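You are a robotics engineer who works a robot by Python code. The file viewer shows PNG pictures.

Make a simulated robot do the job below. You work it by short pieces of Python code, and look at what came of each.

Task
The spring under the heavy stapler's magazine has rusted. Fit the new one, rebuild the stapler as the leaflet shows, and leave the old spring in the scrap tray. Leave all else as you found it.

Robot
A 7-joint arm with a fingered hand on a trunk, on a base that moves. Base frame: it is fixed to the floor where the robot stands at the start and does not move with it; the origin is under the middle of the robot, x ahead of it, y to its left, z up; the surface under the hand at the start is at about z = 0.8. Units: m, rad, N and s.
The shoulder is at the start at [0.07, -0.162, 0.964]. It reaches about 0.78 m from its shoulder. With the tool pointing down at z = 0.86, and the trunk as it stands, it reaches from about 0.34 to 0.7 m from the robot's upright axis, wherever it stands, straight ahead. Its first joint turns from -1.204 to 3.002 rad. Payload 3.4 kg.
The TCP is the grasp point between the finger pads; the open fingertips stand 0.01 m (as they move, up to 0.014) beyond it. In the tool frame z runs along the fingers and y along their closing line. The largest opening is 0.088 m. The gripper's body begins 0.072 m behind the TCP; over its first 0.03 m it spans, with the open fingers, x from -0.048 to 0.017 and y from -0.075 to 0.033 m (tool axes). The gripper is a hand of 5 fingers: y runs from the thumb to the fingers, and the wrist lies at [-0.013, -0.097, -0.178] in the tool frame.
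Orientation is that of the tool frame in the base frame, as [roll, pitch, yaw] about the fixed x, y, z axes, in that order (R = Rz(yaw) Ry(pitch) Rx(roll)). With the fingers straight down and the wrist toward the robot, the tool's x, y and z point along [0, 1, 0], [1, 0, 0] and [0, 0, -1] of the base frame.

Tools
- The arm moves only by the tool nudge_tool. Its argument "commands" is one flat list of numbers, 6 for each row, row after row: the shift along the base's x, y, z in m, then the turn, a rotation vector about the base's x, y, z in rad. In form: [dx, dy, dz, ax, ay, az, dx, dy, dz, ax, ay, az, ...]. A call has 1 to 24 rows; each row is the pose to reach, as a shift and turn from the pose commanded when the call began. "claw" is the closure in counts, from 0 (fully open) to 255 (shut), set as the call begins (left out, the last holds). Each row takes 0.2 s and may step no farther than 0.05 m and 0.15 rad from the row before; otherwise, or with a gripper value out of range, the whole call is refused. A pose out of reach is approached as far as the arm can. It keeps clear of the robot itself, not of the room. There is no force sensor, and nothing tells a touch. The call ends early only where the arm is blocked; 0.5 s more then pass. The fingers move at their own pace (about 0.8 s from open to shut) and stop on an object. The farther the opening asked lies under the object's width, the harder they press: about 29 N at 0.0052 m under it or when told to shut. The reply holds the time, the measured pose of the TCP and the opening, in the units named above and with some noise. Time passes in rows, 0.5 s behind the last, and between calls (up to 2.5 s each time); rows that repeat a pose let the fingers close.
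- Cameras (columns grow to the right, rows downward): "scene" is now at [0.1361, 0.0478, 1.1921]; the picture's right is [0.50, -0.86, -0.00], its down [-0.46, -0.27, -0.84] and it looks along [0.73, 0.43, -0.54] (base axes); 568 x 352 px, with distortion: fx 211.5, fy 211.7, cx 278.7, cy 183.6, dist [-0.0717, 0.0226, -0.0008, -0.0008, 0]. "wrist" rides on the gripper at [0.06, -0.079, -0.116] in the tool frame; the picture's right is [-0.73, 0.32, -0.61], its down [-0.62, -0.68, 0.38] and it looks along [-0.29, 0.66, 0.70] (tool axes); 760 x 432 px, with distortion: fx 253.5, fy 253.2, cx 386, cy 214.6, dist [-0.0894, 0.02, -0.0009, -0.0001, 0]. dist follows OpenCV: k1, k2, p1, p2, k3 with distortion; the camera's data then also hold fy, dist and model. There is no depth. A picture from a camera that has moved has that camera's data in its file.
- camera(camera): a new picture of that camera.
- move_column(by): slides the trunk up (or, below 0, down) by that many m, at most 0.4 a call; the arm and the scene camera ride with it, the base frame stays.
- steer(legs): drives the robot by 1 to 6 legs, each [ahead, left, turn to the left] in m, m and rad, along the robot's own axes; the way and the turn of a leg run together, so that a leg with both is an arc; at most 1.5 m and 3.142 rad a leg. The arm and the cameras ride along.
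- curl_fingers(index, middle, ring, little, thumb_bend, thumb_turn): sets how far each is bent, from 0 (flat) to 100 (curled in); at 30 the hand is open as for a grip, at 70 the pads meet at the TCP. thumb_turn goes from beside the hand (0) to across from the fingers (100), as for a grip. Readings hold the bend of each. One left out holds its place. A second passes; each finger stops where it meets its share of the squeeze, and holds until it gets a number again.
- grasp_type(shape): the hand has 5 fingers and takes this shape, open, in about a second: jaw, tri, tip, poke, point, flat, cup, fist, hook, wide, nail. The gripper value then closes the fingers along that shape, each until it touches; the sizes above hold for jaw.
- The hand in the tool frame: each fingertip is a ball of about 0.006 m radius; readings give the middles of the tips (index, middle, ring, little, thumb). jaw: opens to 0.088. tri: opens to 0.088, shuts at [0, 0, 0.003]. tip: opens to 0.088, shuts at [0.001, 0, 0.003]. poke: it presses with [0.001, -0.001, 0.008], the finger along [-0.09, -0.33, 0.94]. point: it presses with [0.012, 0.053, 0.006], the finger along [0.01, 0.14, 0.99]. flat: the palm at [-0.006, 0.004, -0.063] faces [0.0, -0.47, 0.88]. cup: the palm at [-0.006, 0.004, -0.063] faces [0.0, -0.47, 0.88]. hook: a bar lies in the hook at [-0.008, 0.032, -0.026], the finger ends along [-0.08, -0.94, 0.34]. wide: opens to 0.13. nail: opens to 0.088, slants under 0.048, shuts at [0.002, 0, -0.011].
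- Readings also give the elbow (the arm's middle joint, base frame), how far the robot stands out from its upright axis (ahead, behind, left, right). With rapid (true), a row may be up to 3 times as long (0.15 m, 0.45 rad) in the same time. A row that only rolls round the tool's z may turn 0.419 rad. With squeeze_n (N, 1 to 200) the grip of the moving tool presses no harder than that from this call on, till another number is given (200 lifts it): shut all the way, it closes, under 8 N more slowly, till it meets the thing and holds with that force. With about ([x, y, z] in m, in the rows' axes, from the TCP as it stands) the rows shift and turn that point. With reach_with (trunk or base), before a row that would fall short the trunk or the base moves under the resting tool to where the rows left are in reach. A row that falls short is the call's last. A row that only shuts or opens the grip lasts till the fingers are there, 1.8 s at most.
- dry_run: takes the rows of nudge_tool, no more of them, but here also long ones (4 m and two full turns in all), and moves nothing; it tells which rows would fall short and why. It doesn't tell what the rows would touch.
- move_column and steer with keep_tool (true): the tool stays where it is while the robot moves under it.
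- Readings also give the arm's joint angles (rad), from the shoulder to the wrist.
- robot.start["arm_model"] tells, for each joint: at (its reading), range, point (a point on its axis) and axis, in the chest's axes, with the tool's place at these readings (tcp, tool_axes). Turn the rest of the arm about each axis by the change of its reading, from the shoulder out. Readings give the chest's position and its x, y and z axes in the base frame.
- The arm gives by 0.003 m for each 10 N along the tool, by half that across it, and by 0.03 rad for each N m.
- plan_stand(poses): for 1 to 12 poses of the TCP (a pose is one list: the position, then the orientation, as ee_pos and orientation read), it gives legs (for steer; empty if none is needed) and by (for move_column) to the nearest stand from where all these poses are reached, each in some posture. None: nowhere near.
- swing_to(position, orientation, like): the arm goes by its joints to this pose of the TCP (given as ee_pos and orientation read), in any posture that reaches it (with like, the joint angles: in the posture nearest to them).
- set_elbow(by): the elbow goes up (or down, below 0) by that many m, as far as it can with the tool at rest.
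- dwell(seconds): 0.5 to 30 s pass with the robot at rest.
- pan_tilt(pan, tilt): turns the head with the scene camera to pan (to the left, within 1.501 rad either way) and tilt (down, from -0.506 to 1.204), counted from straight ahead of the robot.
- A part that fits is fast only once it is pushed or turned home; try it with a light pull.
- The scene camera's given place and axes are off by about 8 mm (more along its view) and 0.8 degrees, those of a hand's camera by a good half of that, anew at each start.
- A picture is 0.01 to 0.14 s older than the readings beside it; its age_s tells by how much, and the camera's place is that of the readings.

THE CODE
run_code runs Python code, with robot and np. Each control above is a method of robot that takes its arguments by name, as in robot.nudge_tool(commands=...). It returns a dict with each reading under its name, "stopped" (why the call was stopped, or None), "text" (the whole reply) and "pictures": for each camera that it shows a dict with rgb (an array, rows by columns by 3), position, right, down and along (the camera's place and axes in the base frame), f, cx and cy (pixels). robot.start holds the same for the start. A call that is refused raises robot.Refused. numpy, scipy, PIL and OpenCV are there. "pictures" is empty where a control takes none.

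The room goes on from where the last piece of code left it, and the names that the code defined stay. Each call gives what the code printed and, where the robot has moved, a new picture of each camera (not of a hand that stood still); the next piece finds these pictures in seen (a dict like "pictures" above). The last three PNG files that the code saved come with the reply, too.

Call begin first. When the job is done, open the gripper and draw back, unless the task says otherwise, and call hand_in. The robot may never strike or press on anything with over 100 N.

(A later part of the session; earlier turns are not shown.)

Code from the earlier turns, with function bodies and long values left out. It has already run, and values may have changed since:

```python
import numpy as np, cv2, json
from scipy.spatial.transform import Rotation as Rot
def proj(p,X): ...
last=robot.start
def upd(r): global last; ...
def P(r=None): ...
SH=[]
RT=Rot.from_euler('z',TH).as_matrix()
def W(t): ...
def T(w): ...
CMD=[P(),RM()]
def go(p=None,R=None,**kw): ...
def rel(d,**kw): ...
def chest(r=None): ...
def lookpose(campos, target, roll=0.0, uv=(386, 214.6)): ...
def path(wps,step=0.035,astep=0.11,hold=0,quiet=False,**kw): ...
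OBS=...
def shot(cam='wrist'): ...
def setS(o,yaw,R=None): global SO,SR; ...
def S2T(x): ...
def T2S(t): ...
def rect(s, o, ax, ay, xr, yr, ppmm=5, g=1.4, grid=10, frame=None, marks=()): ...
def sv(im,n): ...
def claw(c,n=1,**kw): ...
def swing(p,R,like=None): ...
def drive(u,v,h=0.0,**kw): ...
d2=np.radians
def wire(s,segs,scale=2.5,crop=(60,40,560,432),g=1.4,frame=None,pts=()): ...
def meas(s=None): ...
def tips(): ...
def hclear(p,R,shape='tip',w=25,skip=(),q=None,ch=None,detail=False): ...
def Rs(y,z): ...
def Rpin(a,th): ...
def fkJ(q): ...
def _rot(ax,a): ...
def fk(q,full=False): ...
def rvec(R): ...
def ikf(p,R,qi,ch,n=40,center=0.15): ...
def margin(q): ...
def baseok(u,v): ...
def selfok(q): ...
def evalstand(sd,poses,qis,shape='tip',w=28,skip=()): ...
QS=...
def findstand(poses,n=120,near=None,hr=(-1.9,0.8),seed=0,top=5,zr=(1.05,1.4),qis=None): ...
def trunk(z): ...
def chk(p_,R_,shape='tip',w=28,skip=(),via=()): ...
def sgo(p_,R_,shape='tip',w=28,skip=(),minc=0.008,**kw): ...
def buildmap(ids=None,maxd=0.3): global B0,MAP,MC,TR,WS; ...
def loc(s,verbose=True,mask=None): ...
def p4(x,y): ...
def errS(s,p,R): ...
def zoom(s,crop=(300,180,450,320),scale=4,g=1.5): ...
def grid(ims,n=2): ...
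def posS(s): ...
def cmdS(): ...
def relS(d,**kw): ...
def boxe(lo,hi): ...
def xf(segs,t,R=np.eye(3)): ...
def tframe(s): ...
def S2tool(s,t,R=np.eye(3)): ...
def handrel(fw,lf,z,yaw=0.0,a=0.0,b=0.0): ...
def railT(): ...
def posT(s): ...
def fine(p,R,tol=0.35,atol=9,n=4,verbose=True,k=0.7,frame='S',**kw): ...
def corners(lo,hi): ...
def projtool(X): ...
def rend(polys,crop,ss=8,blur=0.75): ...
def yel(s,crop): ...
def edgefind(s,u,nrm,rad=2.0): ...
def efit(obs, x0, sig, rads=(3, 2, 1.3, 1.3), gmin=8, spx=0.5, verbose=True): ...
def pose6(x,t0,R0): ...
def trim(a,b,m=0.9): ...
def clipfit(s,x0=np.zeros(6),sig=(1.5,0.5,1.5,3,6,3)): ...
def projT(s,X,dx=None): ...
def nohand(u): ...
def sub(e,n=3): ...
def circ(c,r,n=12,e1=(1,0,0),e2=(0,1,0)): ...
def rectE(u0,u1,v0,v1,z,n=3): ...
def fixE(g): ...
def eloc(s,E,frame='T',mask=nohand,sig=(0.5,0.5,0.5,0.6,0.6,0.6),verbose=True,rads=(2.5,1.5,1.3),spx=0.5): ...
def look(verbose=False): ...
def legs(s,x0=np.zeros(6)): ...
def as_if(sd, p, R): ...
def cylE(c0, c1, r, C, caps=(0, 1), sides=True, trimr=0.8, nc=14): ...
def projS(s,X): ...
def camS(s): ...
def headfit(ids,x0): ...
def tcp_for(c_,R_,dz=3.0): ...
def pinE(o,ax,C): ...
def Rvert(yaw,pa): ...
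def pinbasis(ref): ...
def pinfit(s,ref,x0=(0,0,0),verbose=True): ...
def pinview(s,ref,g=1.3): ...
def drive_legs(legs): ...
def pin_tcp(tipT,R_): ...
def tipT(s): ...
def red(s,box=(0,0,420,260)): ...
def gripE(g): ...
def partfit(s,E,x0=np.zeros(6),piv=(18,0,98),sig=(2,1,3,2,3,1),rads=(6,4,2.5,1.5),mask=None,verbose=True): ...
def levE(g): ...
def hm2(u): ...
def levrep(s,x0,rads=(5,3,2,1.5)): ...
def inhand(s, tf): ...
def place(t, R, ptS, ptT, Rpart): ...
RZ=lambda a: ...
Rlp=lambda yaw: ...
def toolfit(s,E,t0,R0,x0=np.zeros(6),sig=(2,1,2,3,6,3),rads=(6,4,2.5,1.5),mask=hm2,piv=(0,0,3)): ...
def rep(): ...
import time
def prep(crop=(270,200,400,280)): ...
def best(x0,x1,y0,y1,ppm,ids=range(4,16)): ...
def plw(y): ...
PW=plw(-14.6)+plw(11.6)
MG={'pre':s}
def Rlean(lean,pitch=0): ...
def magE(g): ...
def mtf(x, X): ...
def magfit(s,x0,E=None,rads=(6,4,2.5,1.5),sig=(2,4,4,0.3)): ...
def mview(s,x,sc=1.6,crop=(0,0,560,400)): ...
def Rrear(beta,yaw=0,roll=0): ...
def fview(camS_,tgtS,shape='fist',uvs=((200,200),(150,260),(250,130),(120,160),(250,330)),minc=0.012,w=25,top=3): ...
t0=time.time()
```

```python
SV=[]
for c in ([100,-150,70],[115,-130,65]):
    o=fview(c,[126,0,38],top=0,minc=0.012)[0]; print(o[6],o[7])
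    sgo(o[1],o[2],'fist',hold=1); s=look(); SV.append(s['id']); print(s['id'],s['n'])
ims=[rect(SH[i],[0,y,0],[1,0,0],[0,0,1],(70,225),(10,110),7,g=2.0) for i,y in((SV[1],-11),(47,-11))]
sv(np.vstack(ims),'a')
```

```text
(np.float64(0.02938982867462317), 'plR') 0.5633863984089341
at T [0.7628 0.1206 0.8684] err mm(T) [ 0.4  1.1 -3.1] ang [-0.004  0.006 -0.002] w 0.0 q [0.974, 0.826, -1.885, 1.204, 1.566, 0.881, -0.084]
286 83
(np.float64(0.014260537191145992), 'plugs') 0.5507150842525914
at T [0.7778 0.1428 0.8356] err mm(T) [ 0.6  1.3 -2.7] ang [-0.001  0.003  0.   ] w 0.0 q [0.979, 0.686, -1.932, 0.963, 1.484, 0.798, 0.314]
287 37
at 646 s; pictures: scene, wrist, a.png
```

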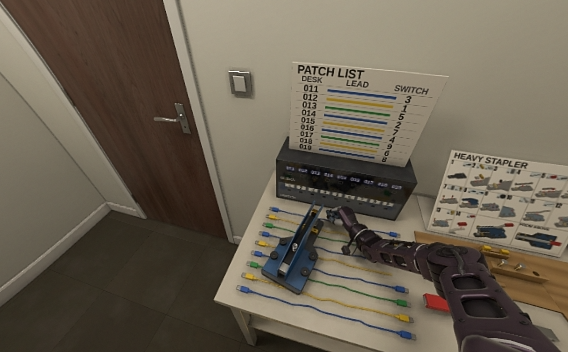

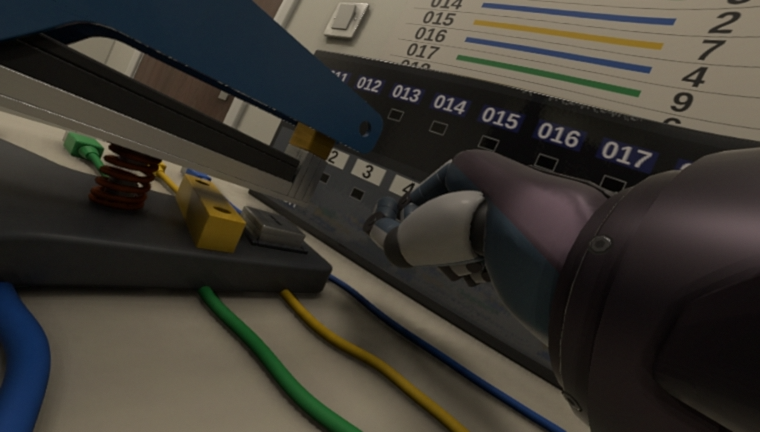

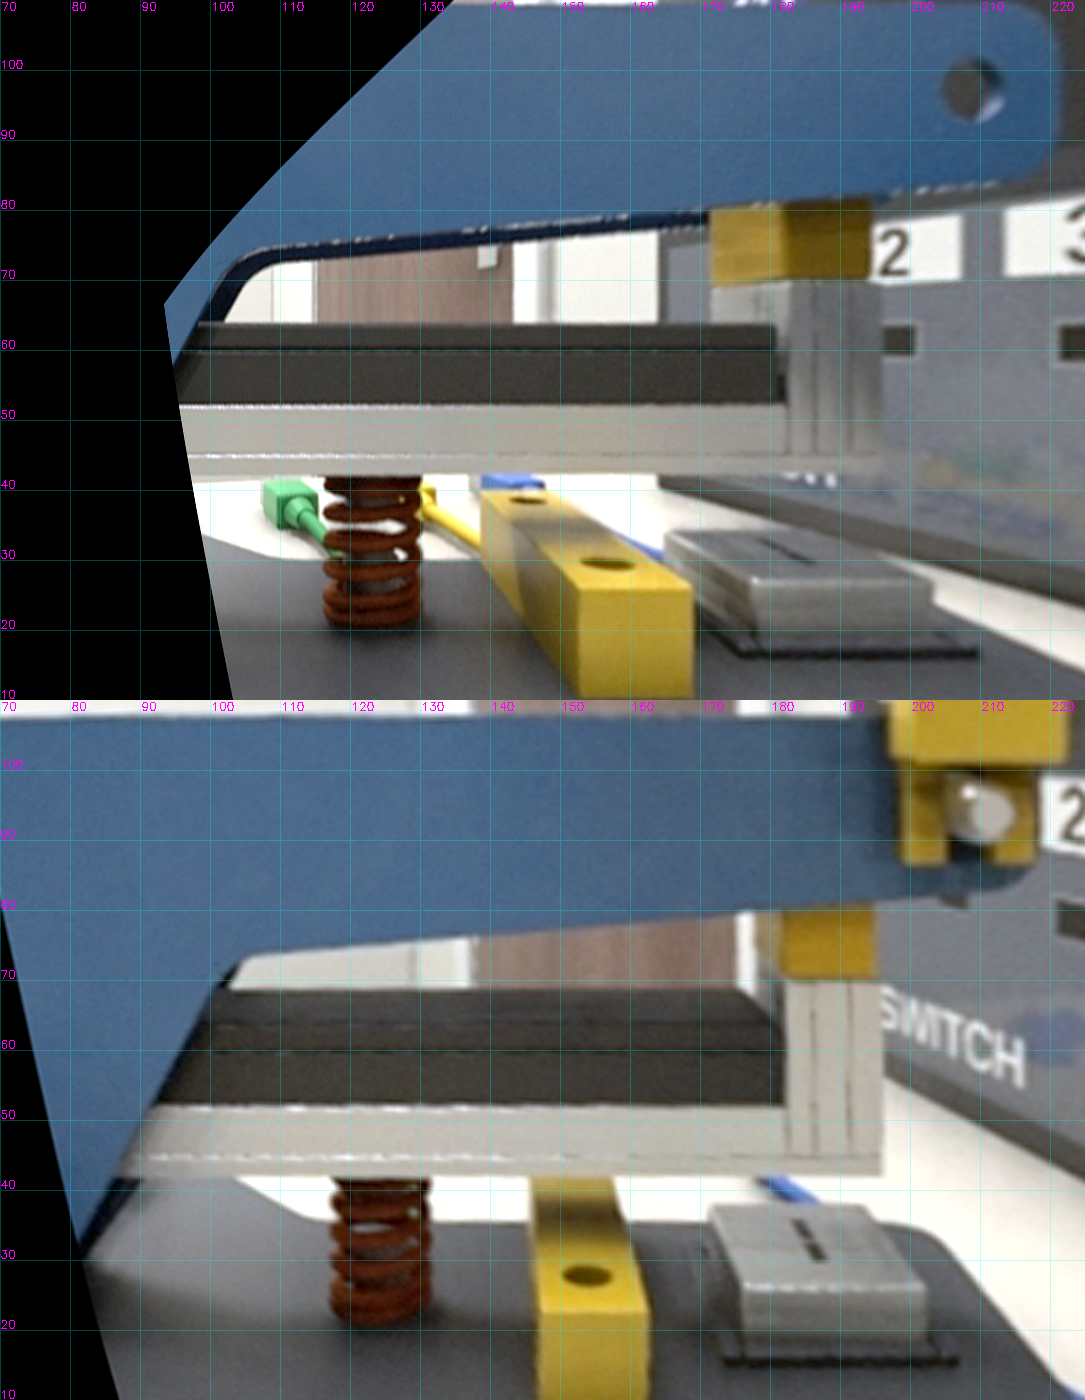

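```python
a=[rect(SH[i],[0,0,0],[1,0,0],[0,0,1],(110,140),(15,48),18,g=2.6,grid=2) for i in (287,286,47)]
sv(np.hstack(a),'a')
b=[rect(SH[i],[0,0,z],[1,0,0],[0,1,0],(140,215),(-35,35),7,g=2.0,grid=5) for i,z in ((287,30),(47,30),(284,30))]
sv(np.hstack(b),'b')
```

```text
at 646 s; pictures: a.png, b.png
```

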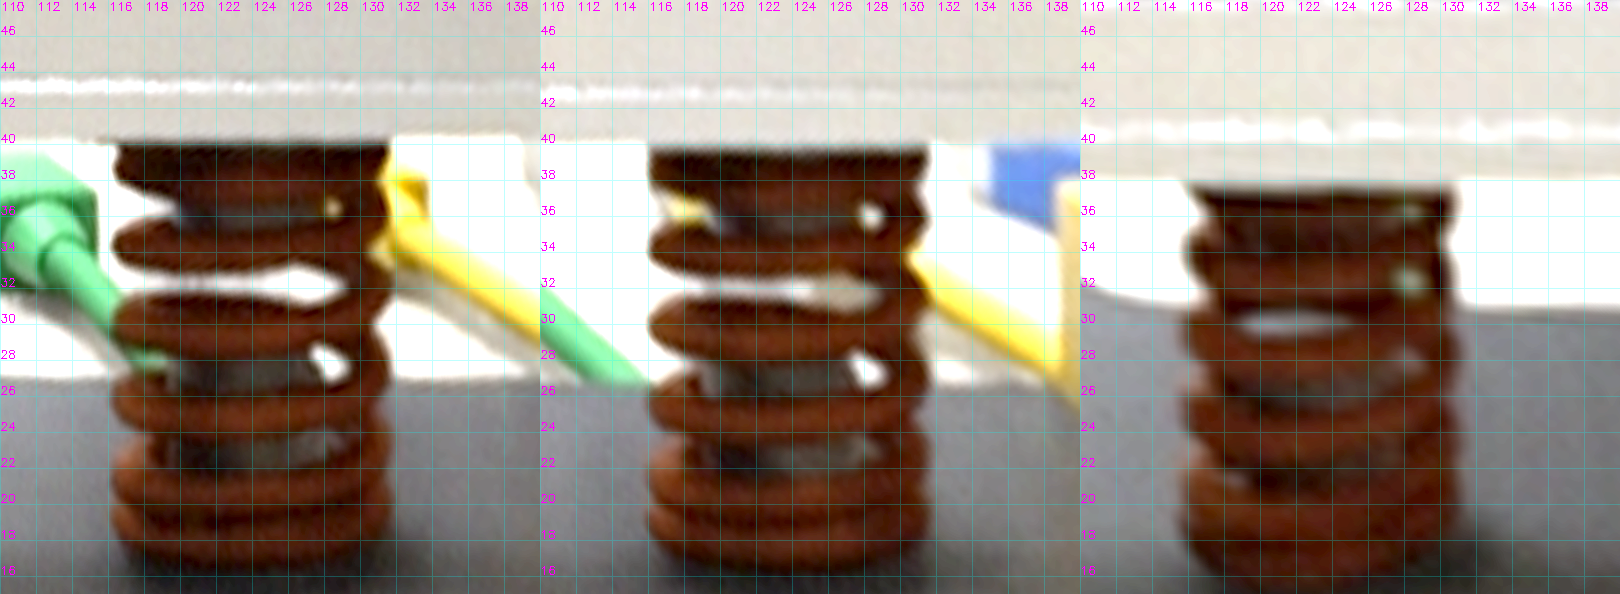

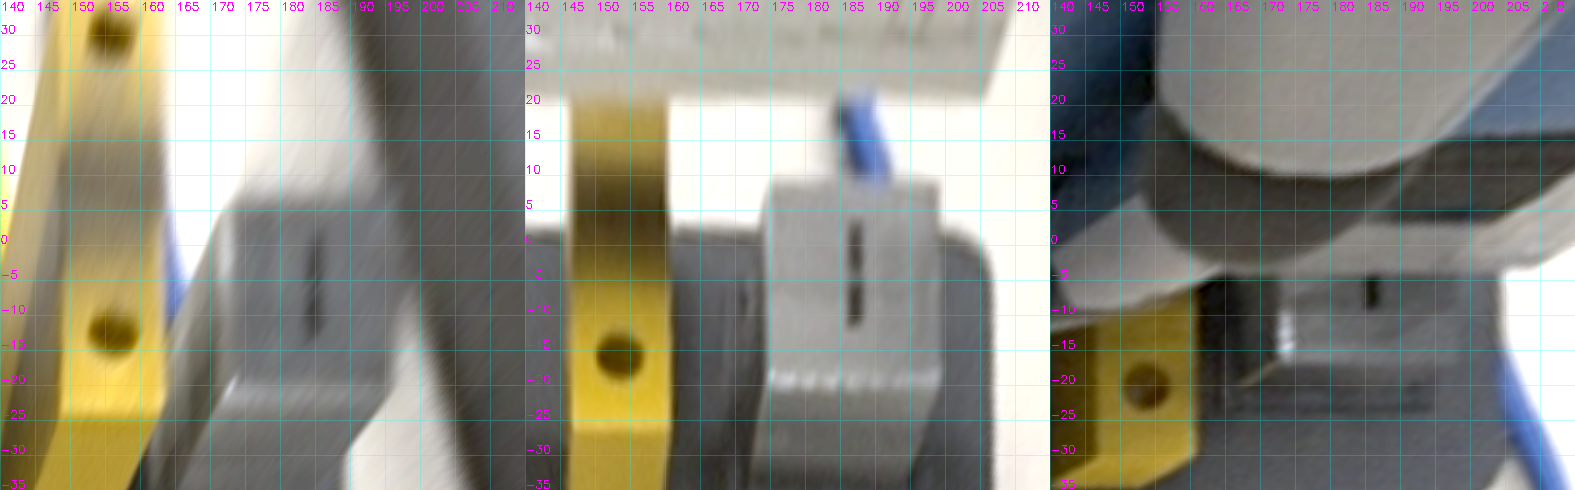

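```python
go(T(CMD[0])+[-0.03,-0.04,0.12],None)
posesR=[(tcp_for([-34,0,53],Rrear(12)),Rrear(12)),(tcp_for([-20,0,120],Rrear(32)),Rrear(32)),(tcp_for([-145,0,50],Rrear(12)),Rrear(12)),(tcp_for([-145,0,200],Rrear(20)),Rrear(20))]
qr=np.array([1.4,0.5,-2.1,1.5,0.6,-0.8,-2.0])
def baseok(u,v):
    d=np.hypot(max(0.41-u,0),max(v-0.42,0)); return d>=0.265 and u<0.72
out=findstand(posesR,n=250,hr=(-1.3,0.5),qis=[qr,QS[3]],top=10,zr=(0.95,1.3))
```

```text
at T [0.747  0.1021 0.9584] err mm(T) [-0.3  0.6  0.1] ang [-0.004  0.001 -0.004] w 0.0 q [1.173, 1.107, -1.85, 1.597, 1.642, 0.576, 0.005]
[-0.01  0.63 -0.47  1.14] 0.43 [ 1.47  0.55 -1.95  1.52  0.74 -0.74 -1.88]
[-0.02  0.61 -0.62  1.19] 0.45 [ 1.33  0.26 -1.94  1.29  0.68 -0.68 -1.9 ]
[-0.11  0.53 -0.22  1.24] 0.4 [ 1.3   0.32 -2.12  1.04  0.66 -0.6  -1.58]
[-0.1   0.57 -0.28  1.09] 0.4 [ 1.62  0.5  -2.06  1.38  0.94 -0.75 -1.84]
[-0.06  0.56 -0.36  1.24] 0.39 [ 1.32  0.34 -2.12  1.23  0.54 -0.65 -1.53]
[-0.03  0.61 -0.52  1.06] 0.39 [ 1.61  0.43 -1.91  1.52  0.94 -0.84 -1.97]
[ 0.1   0.67 -0.89  1.2 ] 0.39 [ 1.39  0.27 -2.1   1.46  0.59 -0.54 -1.85]
[ 0.03  0.55 -0.74  1.28] 0.38 [ 1.09  0.08 -1.95  1.2   0.38 -0.7  -1.74]
[ 0.41  0.89 -1.22  1.24] 0.37 [ 1.29  0.48 -2.15  0.89 -0.28  0.44 -1.43]
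[ 0.07  0.64 -0.64  1.28] 0.36 [ 1.13  0.43 -1.95  1.33  0.33 -0.57 -1.74]
at 648 s; pictures: scene, wrist
```

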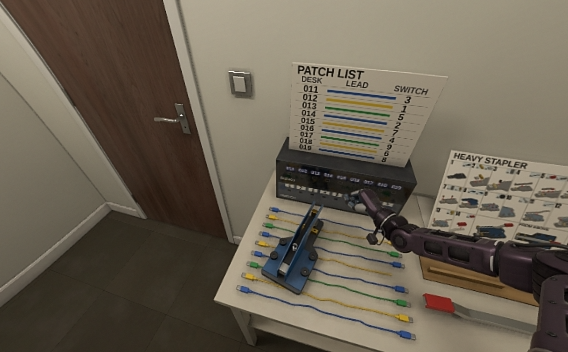

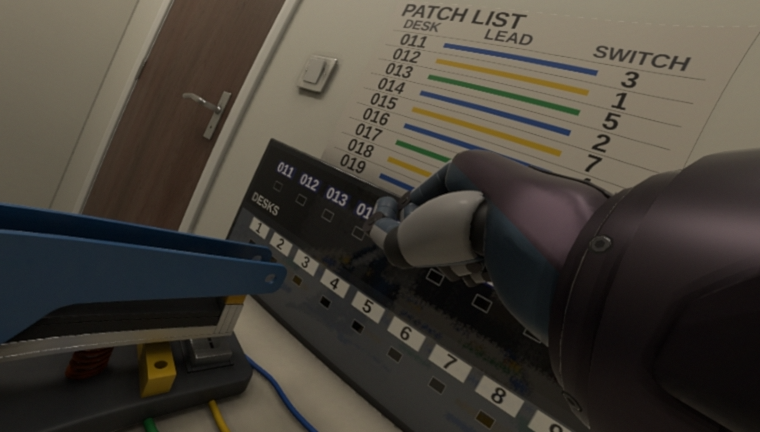

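```python
SDB=(-0.01,0.61,-0.55,1.18)
m,qs=evalstand(SDB,posesR,[qr]); print(m,[q.round(2) for q in qs])
p,R=handrel(0.50,-0.15,1.06,1.0); sgo(p,R,'fist')
drive(-0.01,0.15,0.3); drive(*SDB[:3])
pB=tcp_for([-145,0,220],Rrear(20))
print(T(P()),pB)
swing(pB,Rrear(20),like=qs[-1])
trunk(1.18); upd(robot.grasp_type(shape='tip')); claw(150,squeeze_n=15); tips()
upd(robot.pan_tilt(pan=0.0,tilt=0.7))
```

```text
0.43590456444253434 [array([ 1.35,  0.39, -1.94,  1.41,  0.64, -0.72, -1.84]), array([ 1.67,  0.23, -2.1 ,  1.18,  1.62, -0.85, -2.44]), array([ 1.42,  0.58, -2.12,  1.92,  0.33, -0.93, -1.46]), array([ 1.91,  0.61, -2.1 ,  2.08,  1.04, -0.96, -1.75])]
at T [0.6485 0.1633 1.0599] err mm(T) [-0.7  3.9 -0.1] ang [-0.005  0.    -0.001] w 0.0 q [2.244, 0.777, -2.519, 1.824, -0.819, 0.476, 2.592]
base [-0.013  0.147  0.317] stopped None tcp [0.5078 0.1617 1.0592]
base [-0.003  0.606 -0.564] stopped None tcp [0.3395 0.2109 1.0597]
[0.3395 0.2109 1.0597] [0.4119 0.2782 1.021 ]
swung [0.4115 0.2775 1.0219] [-0.3788 -0.7442  0.8739] [1.831, 0.583, -2.096, 2.087, 0.937, -0.977, -1.679] elbow [0.1136 0.1631 1.2829]
chest 1.1806 tcp [0.4115 0.2791 0.975 ] None
w 0.036 tips [[-0.1, 23.5, 2.1], [-6.2, -3.1, -40.5], [-20.5, -6.8, -47.3], [-30.4, -6.9, -52.4], [0.1, -25.3, 2.6]]
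at 670 s; pictures: scene, wrist
```

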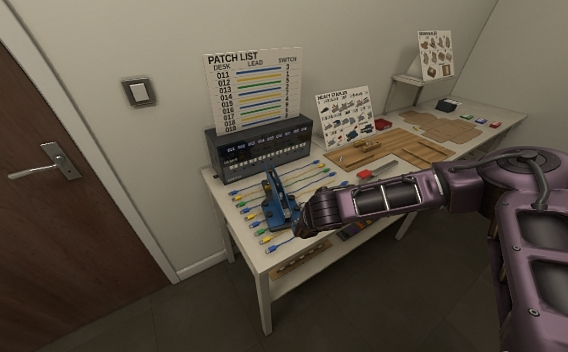

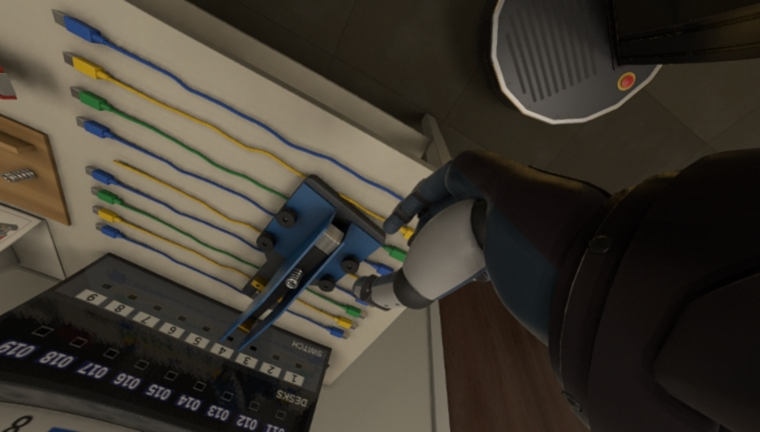

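```python
Rb=Rrear(13); RBI=[]
for c in ([-110,0,110],[-100,0,65],[-70,0,54]):
    sgo(tcp_for(c,Rb),Rb,w=34,minc=0.002,skip=('mag',),hold=1,quiet=True); s=look(); RBI.append(s['id']); print(s['id'],s['n'],errS(s,T(CMD[0]),Rb))
RB=boxe((-42,-11,42.2),(-19,11,64))
sv(np.hstack([wire(SH[i],RB+PW,4,(250,180,450,380)) for i in RBI[1:]]),'a')
```

```text
288 20 (array([ 0.399 ,  0.5731, -3.0773]), array([4.6319, 6.1712, 4.6559]))
289 9 (array([ 1.3653, -0.5291, -2.9162]), array([3.7789, 6.0324, 4.4651]))
290 8 (array([ 1.2457, -0.7365, -1.8041]), array([ 2.2506, -0.4165,  1.6854]))
at 673 s; pictures: scene, wrist, a.png
```

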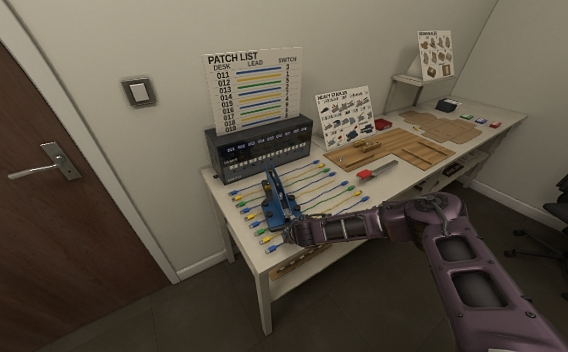

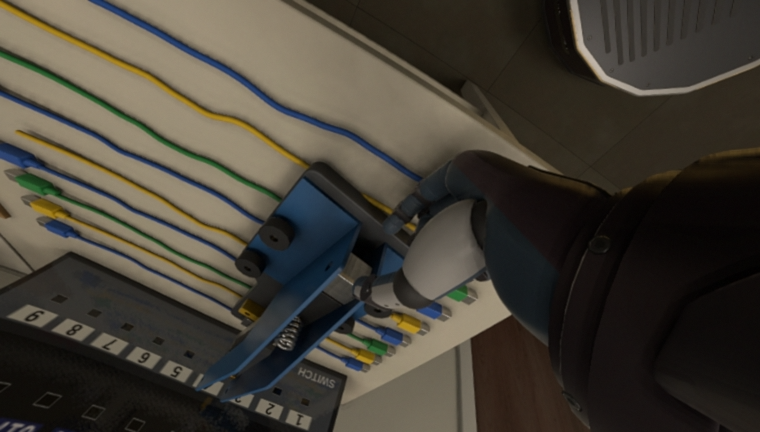

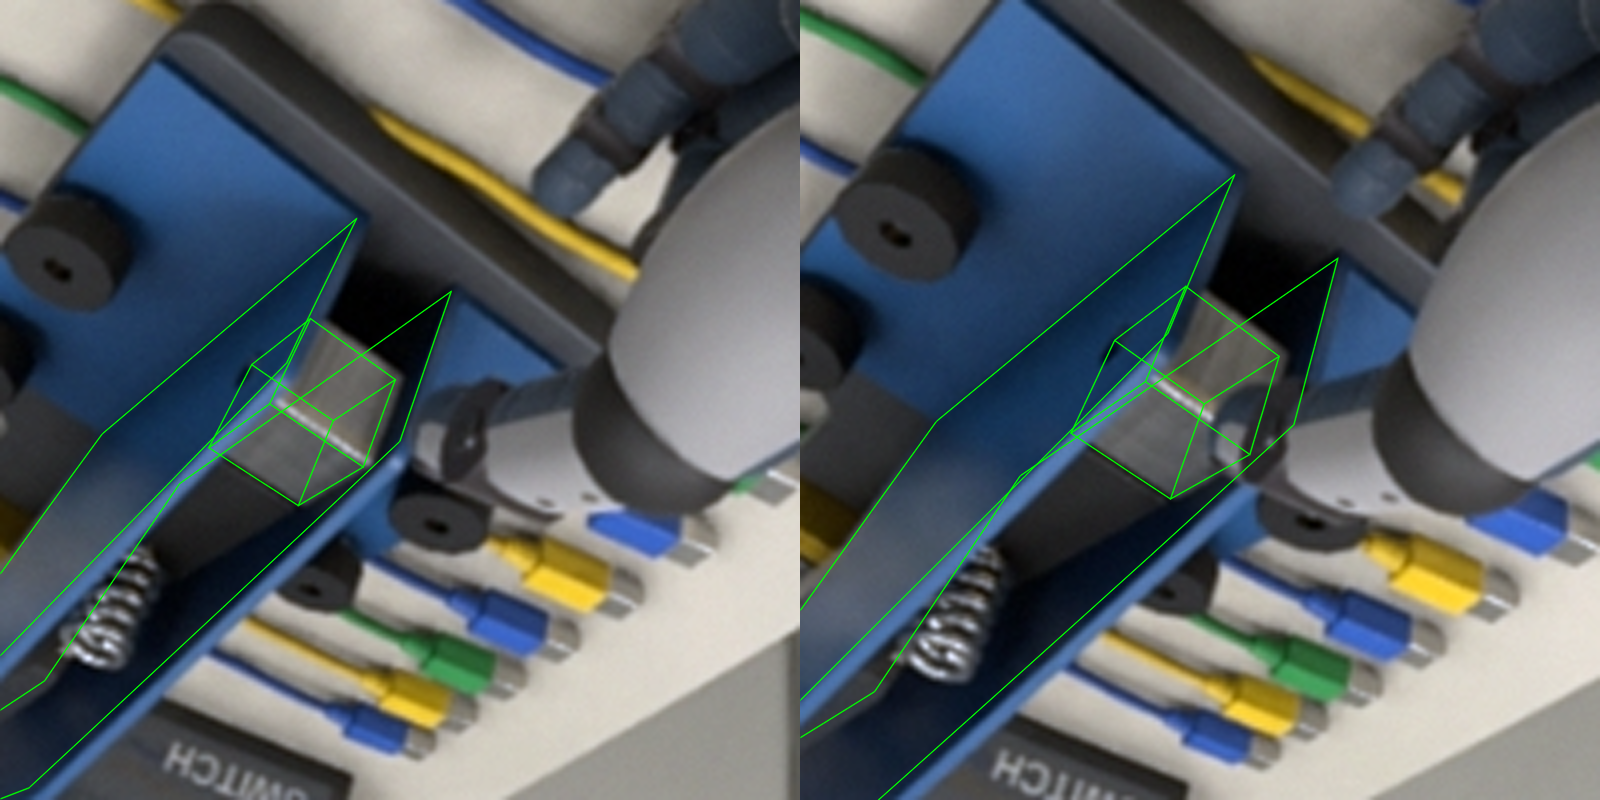

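```python
claw(160,2)
s=fine(tcp_for([-62,0,53.5],Rb),Rb,n=2)
s=fine(tcp_for([-46,0,53.5],Rb),Rb,n=1)
s=fine(tcp_for([-33,0,53.2],Rb),Rb,n=2); tips(); MG['rpre']=s
a=wire(s,RB,4,(280,190,450,360))
claw(255,3,squeeze_n=15); tips(); s=look(); MG['r0']=s; print(errS(s,T(CMD[0]),Rb))
print('tips S',T2S(tframe(s)(np.array(last['fingertips'])[[0,4]]*1000)).round(1))
sv(np.hstack([a,wire(s,RB,4,(280,190,450,360))]),'a')
```

```text
fine 291 n 11 errS [ 0.6  -0.68 -3.06] [ 2.4 -1.1  4.4]
 fine 292 n 8 errS [ 0.22 -0.24  1.09] [ 2.9 -0.3  2.5]
 fine 293 n 10 errS [ 1.13 -0.39  1.17] [ 1.8 -0.2  1.6]
 fine 294 n 9 errS [ 1.73 -0.01  1.64] [2.3 0.2 2.3]
 fine 295 n 12 errS [-0.5   0.07 -0.04] [ 1.8 -0.1  2. ]
w 0.0334 tips [[-0.5, 21.9, 3.1], [-6.2, -3.1, -40.5], [-21.0, -6.0, -46.1], [-29.7, -7.2, -51.3], [0.5, -22.3, 2.4]]
w 0.0194 tips [[-1.2, 14.8, 2.0], [-6.8, -2.9, -46.8], [-21.4, -5.9, -51.4], [-30.0, -7.7, -57.8], [0.3, -13.1, 1.5]]
(array([-0.0564,  0.1363,  0.3384]), array([ 1.4966, -2.0846,  2.7448]))
tips S [[-37.3   1.4  39.3]
 [-31.6  -0.2  66.6]]
at 679 s; pictures: scene, wrist, a.png
```

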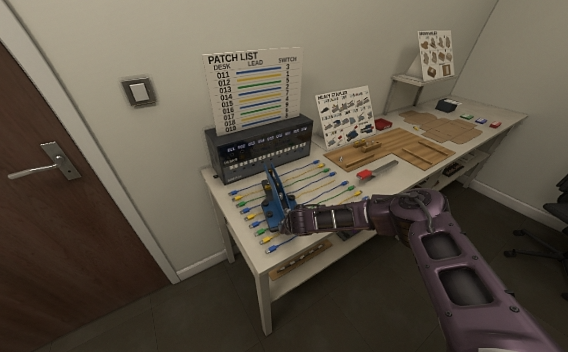

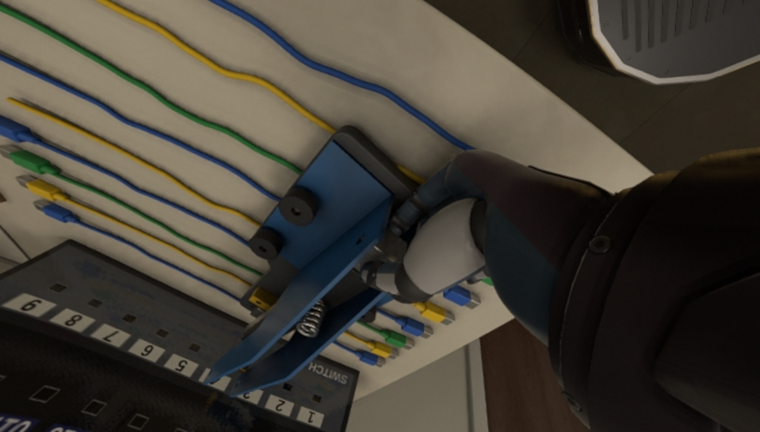

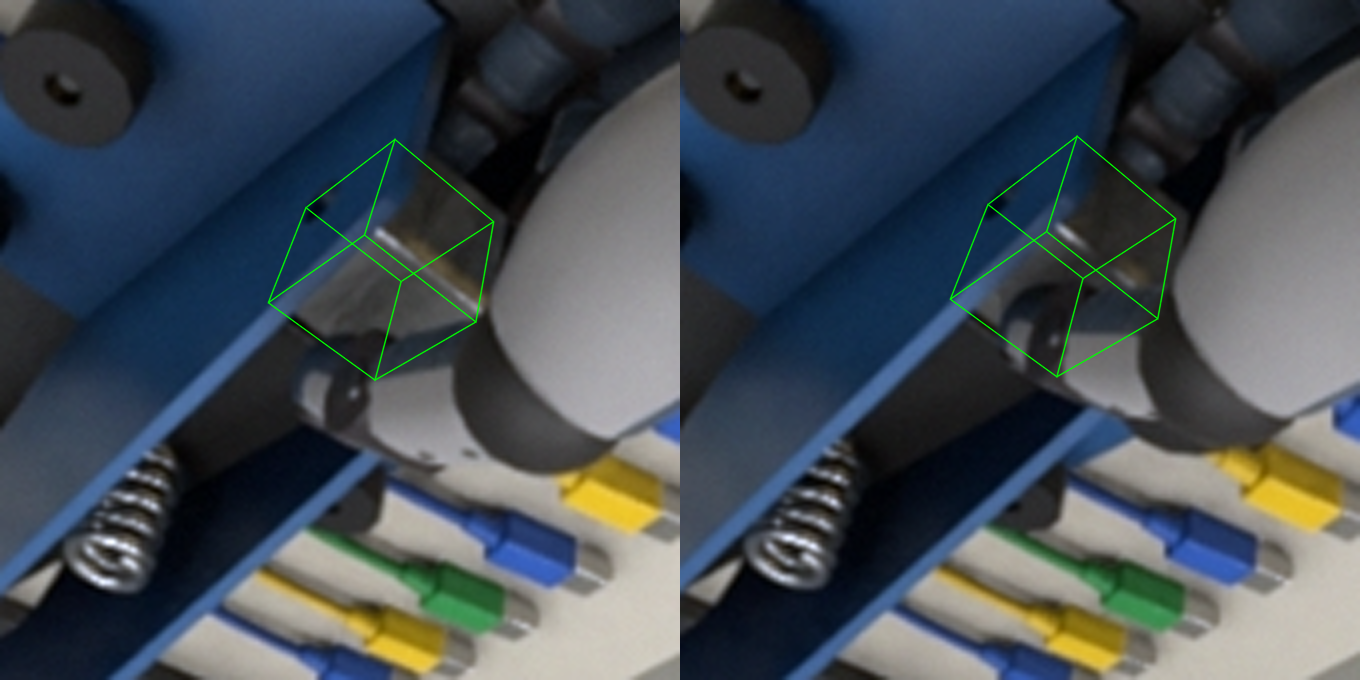

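```python
BM=np.array([124.0,0,42.2])
def Ry_(th): return Rot.from_euler('y',d2(th)).as_matrix()
def magpose(th,s=0.0):
    t=d2(th); bz=max(42.2+7.2*np.tan(t),28.3+71.5*np.sin(t)); d=min(7,(bz-42.2+6)/2)
    return np.array([124+d*np.sin(t)-s,0,bz]),Ry_(th)
GR=dict(p=cmdS().copy(),R=(RT.T@CMD[1]).copy())
def handfor(Bp,Rm_): return S2T(Bp+Rm_@(GR['p']-BM)),SR@Rm_@SR.T@GR['R']
def magX(X,Bp,Rm_): return (np.array(X,float)-BM)@Rm_.T+Bp
MAGW=boxe((-43.3,-11,42.2),(-19.5,11,64))+[[(33.2+7.5*np.cos(t),7.5*np.sin(t),86.5) for t in a_] for a_ in [np.linspace(0,2*np.pi,17)]]+[[(-19,-11,42.2),(195.5,-11,42.2),(195.5,-11,70.5)],[(-19,-11,63),(181,-11,63)]]
def mmove(seq,hold=1,show=True):
    wps=[(W(p),RT@R) for p,R in [handfor(*m) for m in seq]]
    path(wps,step=0.004,astep=0.03,hold=hold,quiet=True); s=look(); e,ea=errS(s,T(CMD[0]),RT.T@CMD[1])
    print(s['id'],'tcp',posS(s).round(1),'err',e.round(1),ea.round(0),(np.array(last['fingertips'])[[0,4]]*1000).round(1).tolist())
    if show: ims.append(wire(s,[magX(w_,*seq[-1]) for w_ in MAGW],3,(190,170,450,420)))
    return s
ims=[]
mmove([magpose(t) for t in (0.5,1,1.5)]); mmove([magpose(t) for t in (2,3,4)])
sv(grid(ims),'a')
```

```text
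297 tcp [-36.3   1.2  57.8] err [-0.8  1.2 -0.4] [ 5. -4.  3.] [[1.8, 16.0, 2.8], [0.3, -13.1, 1.5]]
298 tcp [-35.8   0.1  65.6] err [-1.3  0.1  0.1] [3. 0. 6.] [[2.4, 14.6, 3.4], [0.3, -13.1, 1.5]]
at 681 s; pictures: scene, wrist, a.png
```

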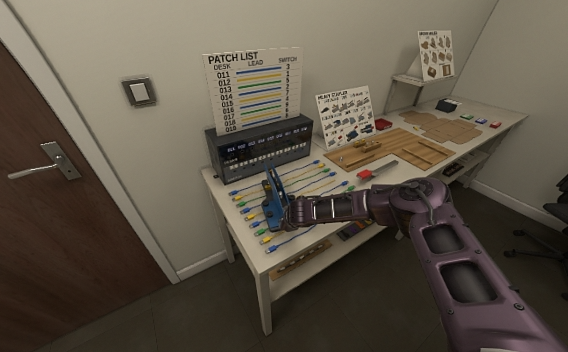

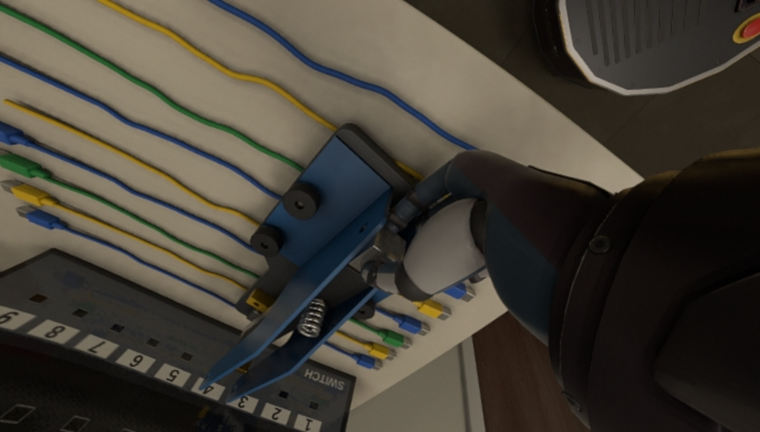

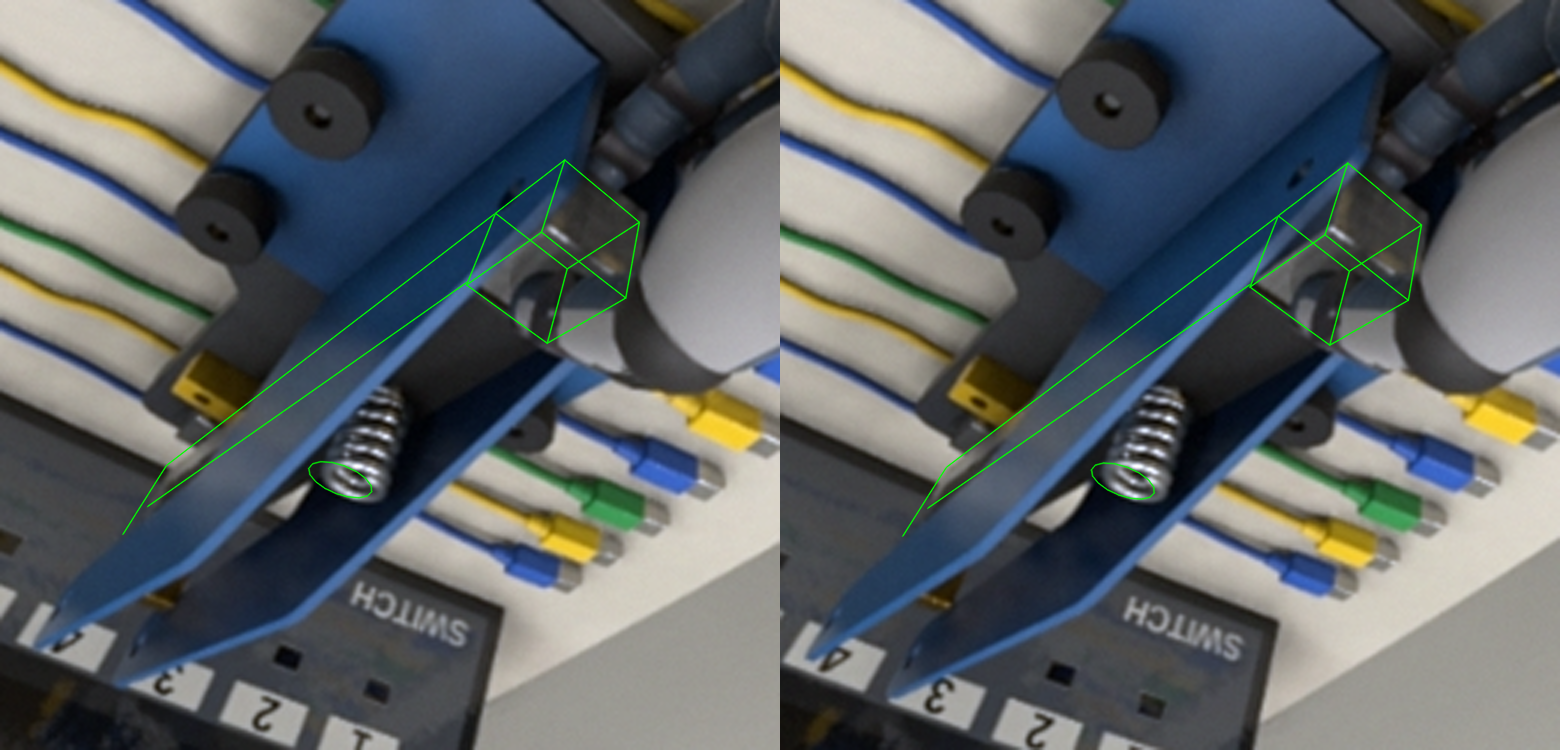

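```python
ims=[]
mmove([magpose(t) for t in (5,6,7,8)]); mmove([magpose(t) for t in (9,10,11,12)])
sv(grid(ims),'a')
```

```text
299 tcp [-33.7   1.1  76.5] err [-1.5  1.1 -0.5] [ 1. -0.  6.] [[2.4, 14.6, 3.4], [2.1, -13.8, 1.7]]
300 tcp [-29.5   1.2  88.1] err [-0.3  1.2 -0.3] [ 2. -1.  8.] [[2.4, 14.6, 3.4], [2.1, -13.8, 1.7]]
at 683 s; pictures: scene, wrist, a.png
```

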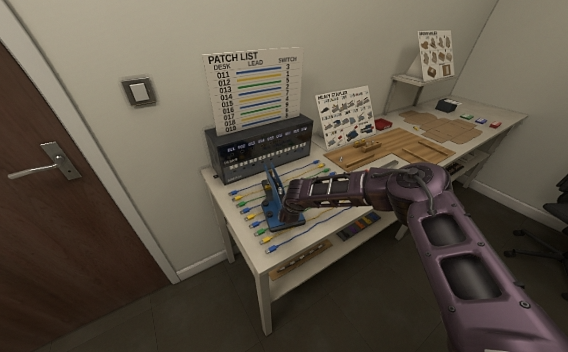

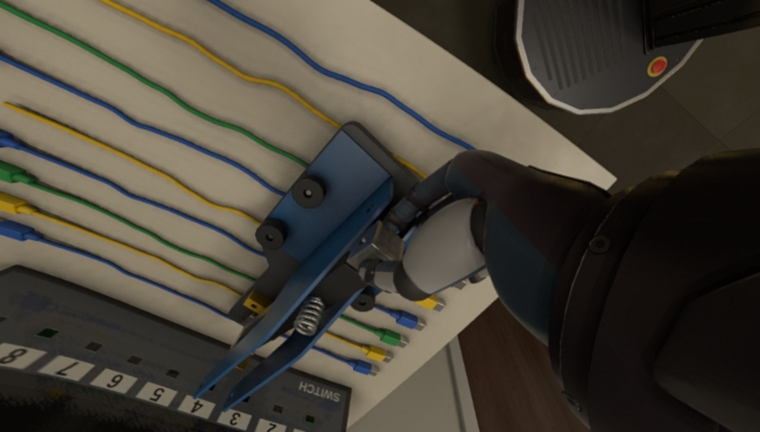

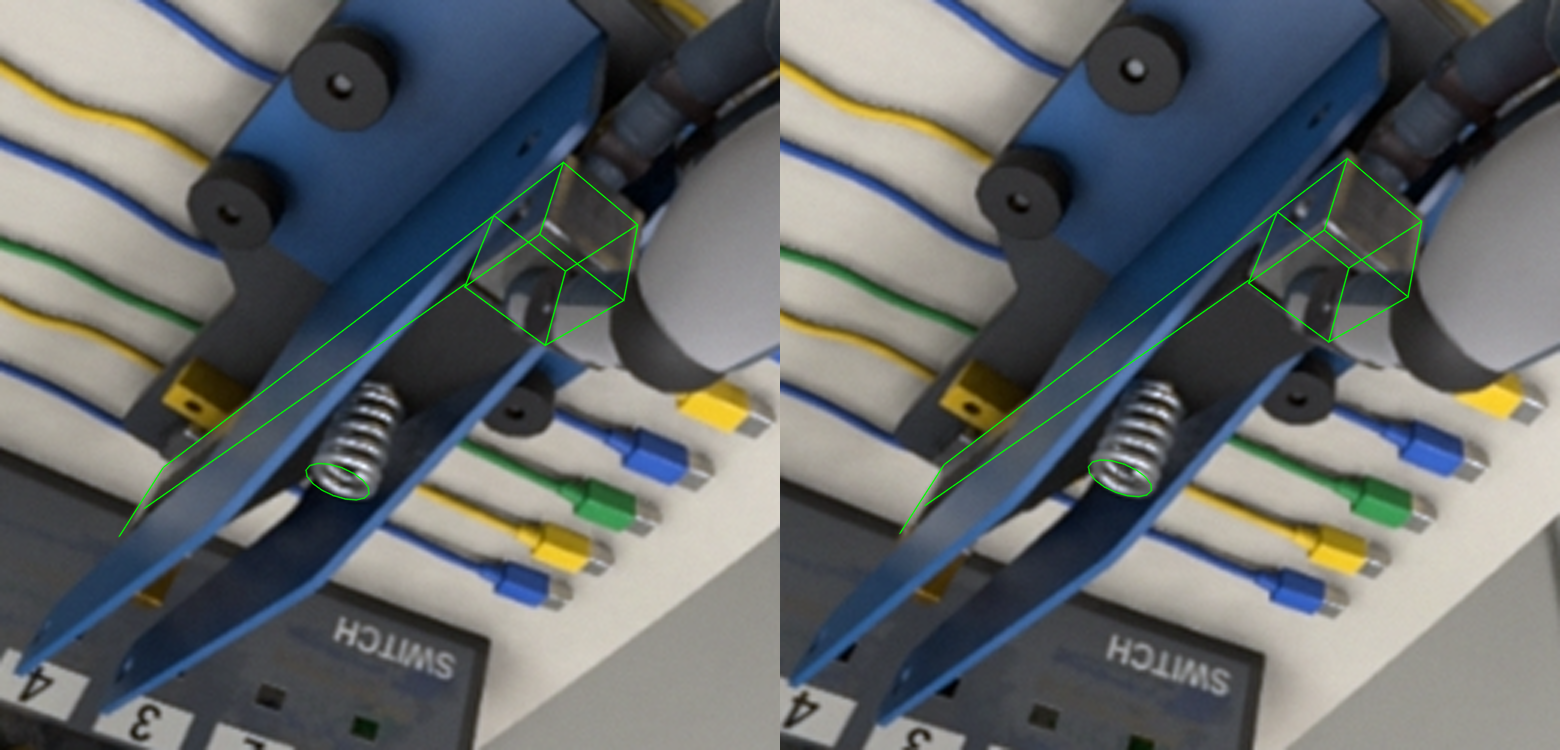

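```python
ims=[]
mmove([magpose(t) for t in (12.6,13.5,14.5,16)]); mmove([magpose(t) for t in (17,18,19,20)])
sv(grid(ims),'a')
s=shot('scene'); u=proj(s,W(S2T([90,0,60])))[0].astype(int); sv(zoom(s,(u[0]-60,u[1]-50,u[0]+60,u[1]+50),7,1.6),'b')
```

```text
301 tcp [-25.9   0.9 102.2] err [-1.   0.9 -1.1] [4. 4. 3.] [[2.4, 14.6, 3.4], [2.1, -13.8, 1.7]]
302 tcp [-21.2   0.5 119.1] err [-1.3  0.5  0.7] [ 5. -5.  7.] [[2.4, 14.6, 3.4], [3.4, -14.0, 2.1]]
at 687 s; pictures: scene, wrist, a.png, b.png
```

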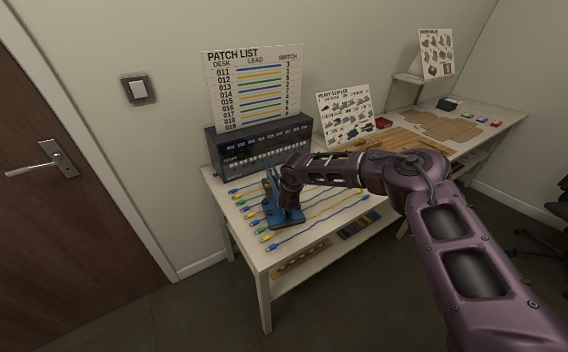

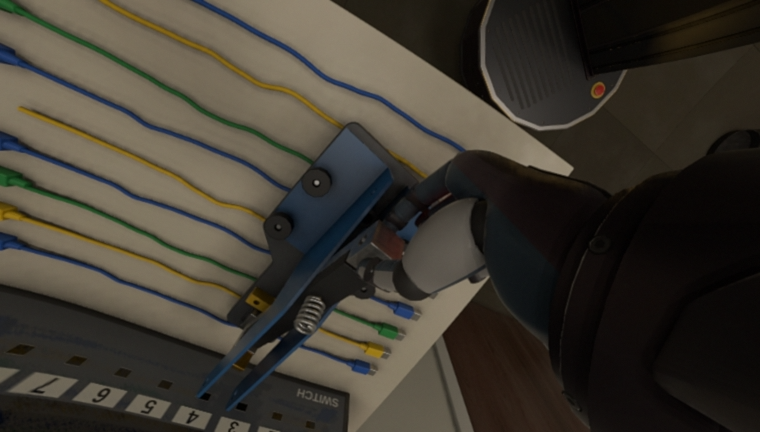

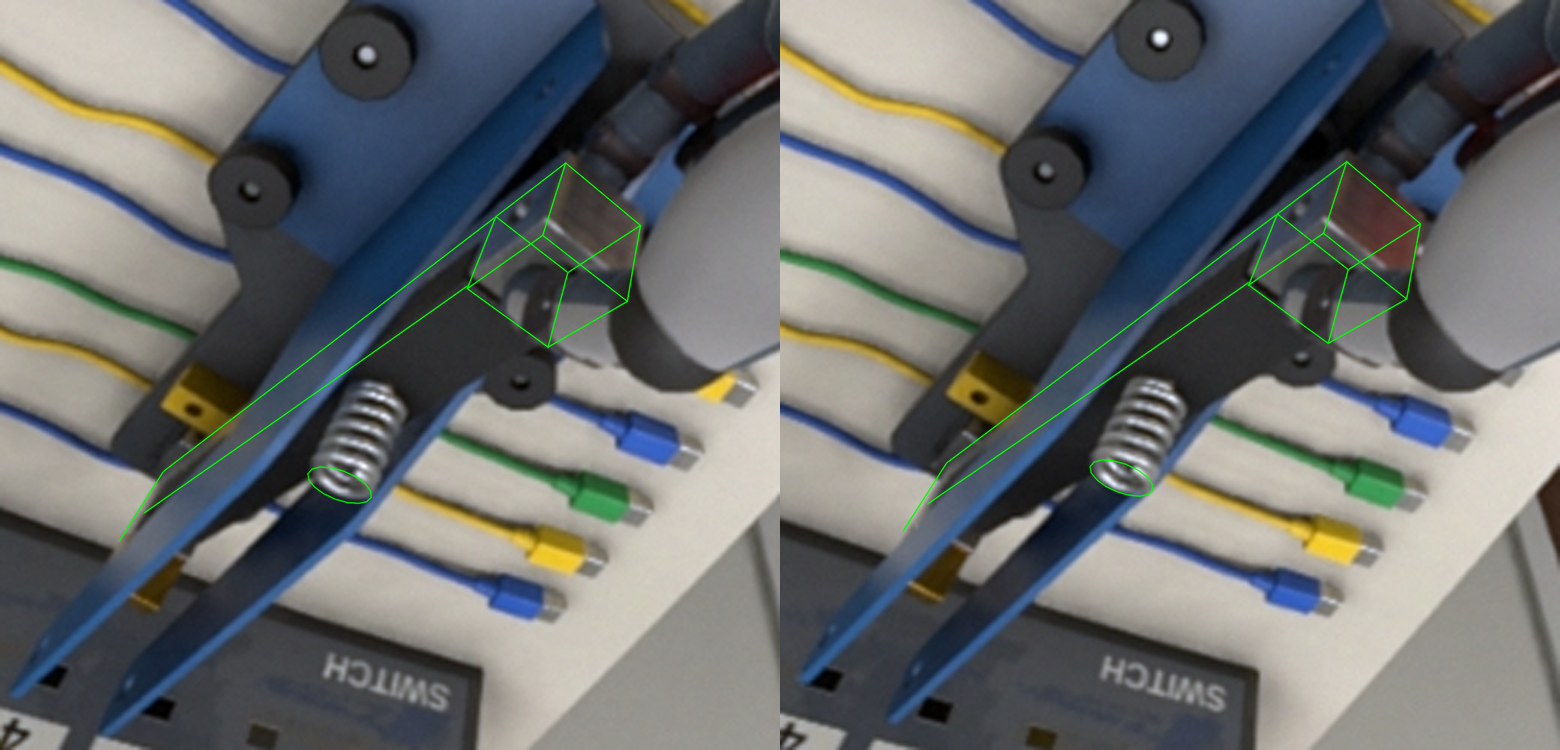

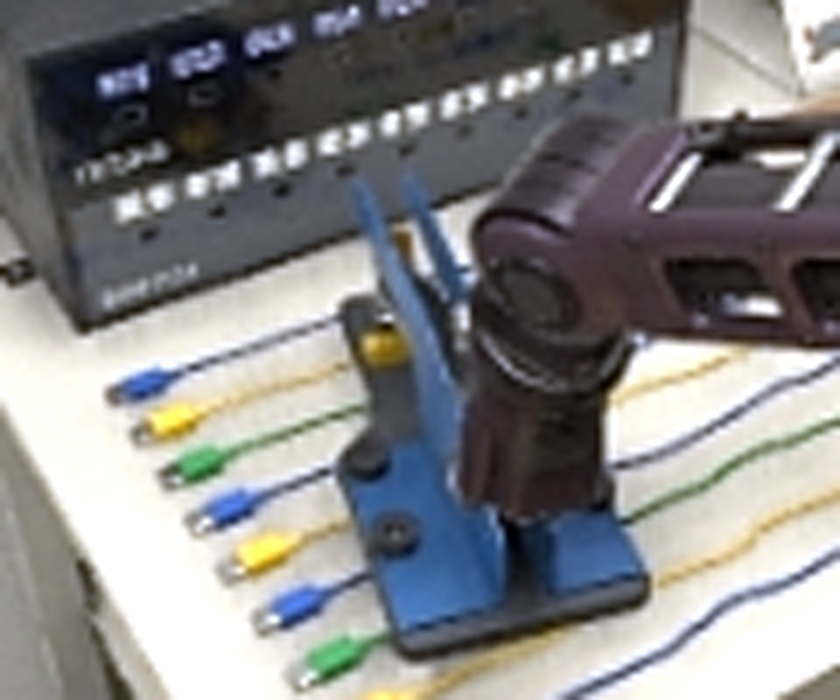

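```python
def magpose(th,s=0.0):
    t=d2(th); bz=max(42.2+7.2*np.tan(t),28.3+71.5*np.sin(t)); d=min(7,(bz-42.2+6)/2); bx=124+d*np.sin(t)-s
    if th>=0: bz=max(42.2+(131.2-bx)*np.tan(t),28.3+71.5*np.sin(t) if bx+71.5*np.cos(t)>174 else 0)
    else: bz=42.2+(-25-bx)*np.tan(t)
    return np.array([bx,0,bz]),Ry_(th)
ims=[]
mmove([magpose(20,s_) for s_ in (2,4,6)]); mmove([magpose(20,s_) for s_ in (9,12,15)])
sv(grid(ims),'a')
```

```text
304 tcp [-25.7  -0.5 118.4] err [ 0.2 -0.5 -0.1] [ 4. -6.  8.] [[0.4, 14.7, 2.4], [1.8, -14.7, 2.4]]
305 tcp [-35.6  -1.5 119.3] err [-0.7 -1.5  0.9] [ 7. -0. -1.] [[0.4, 14.7, 2.4], [1.0, -15.6, 2.3]]
at 689 s; pictures: scene, wrist, a.png
```

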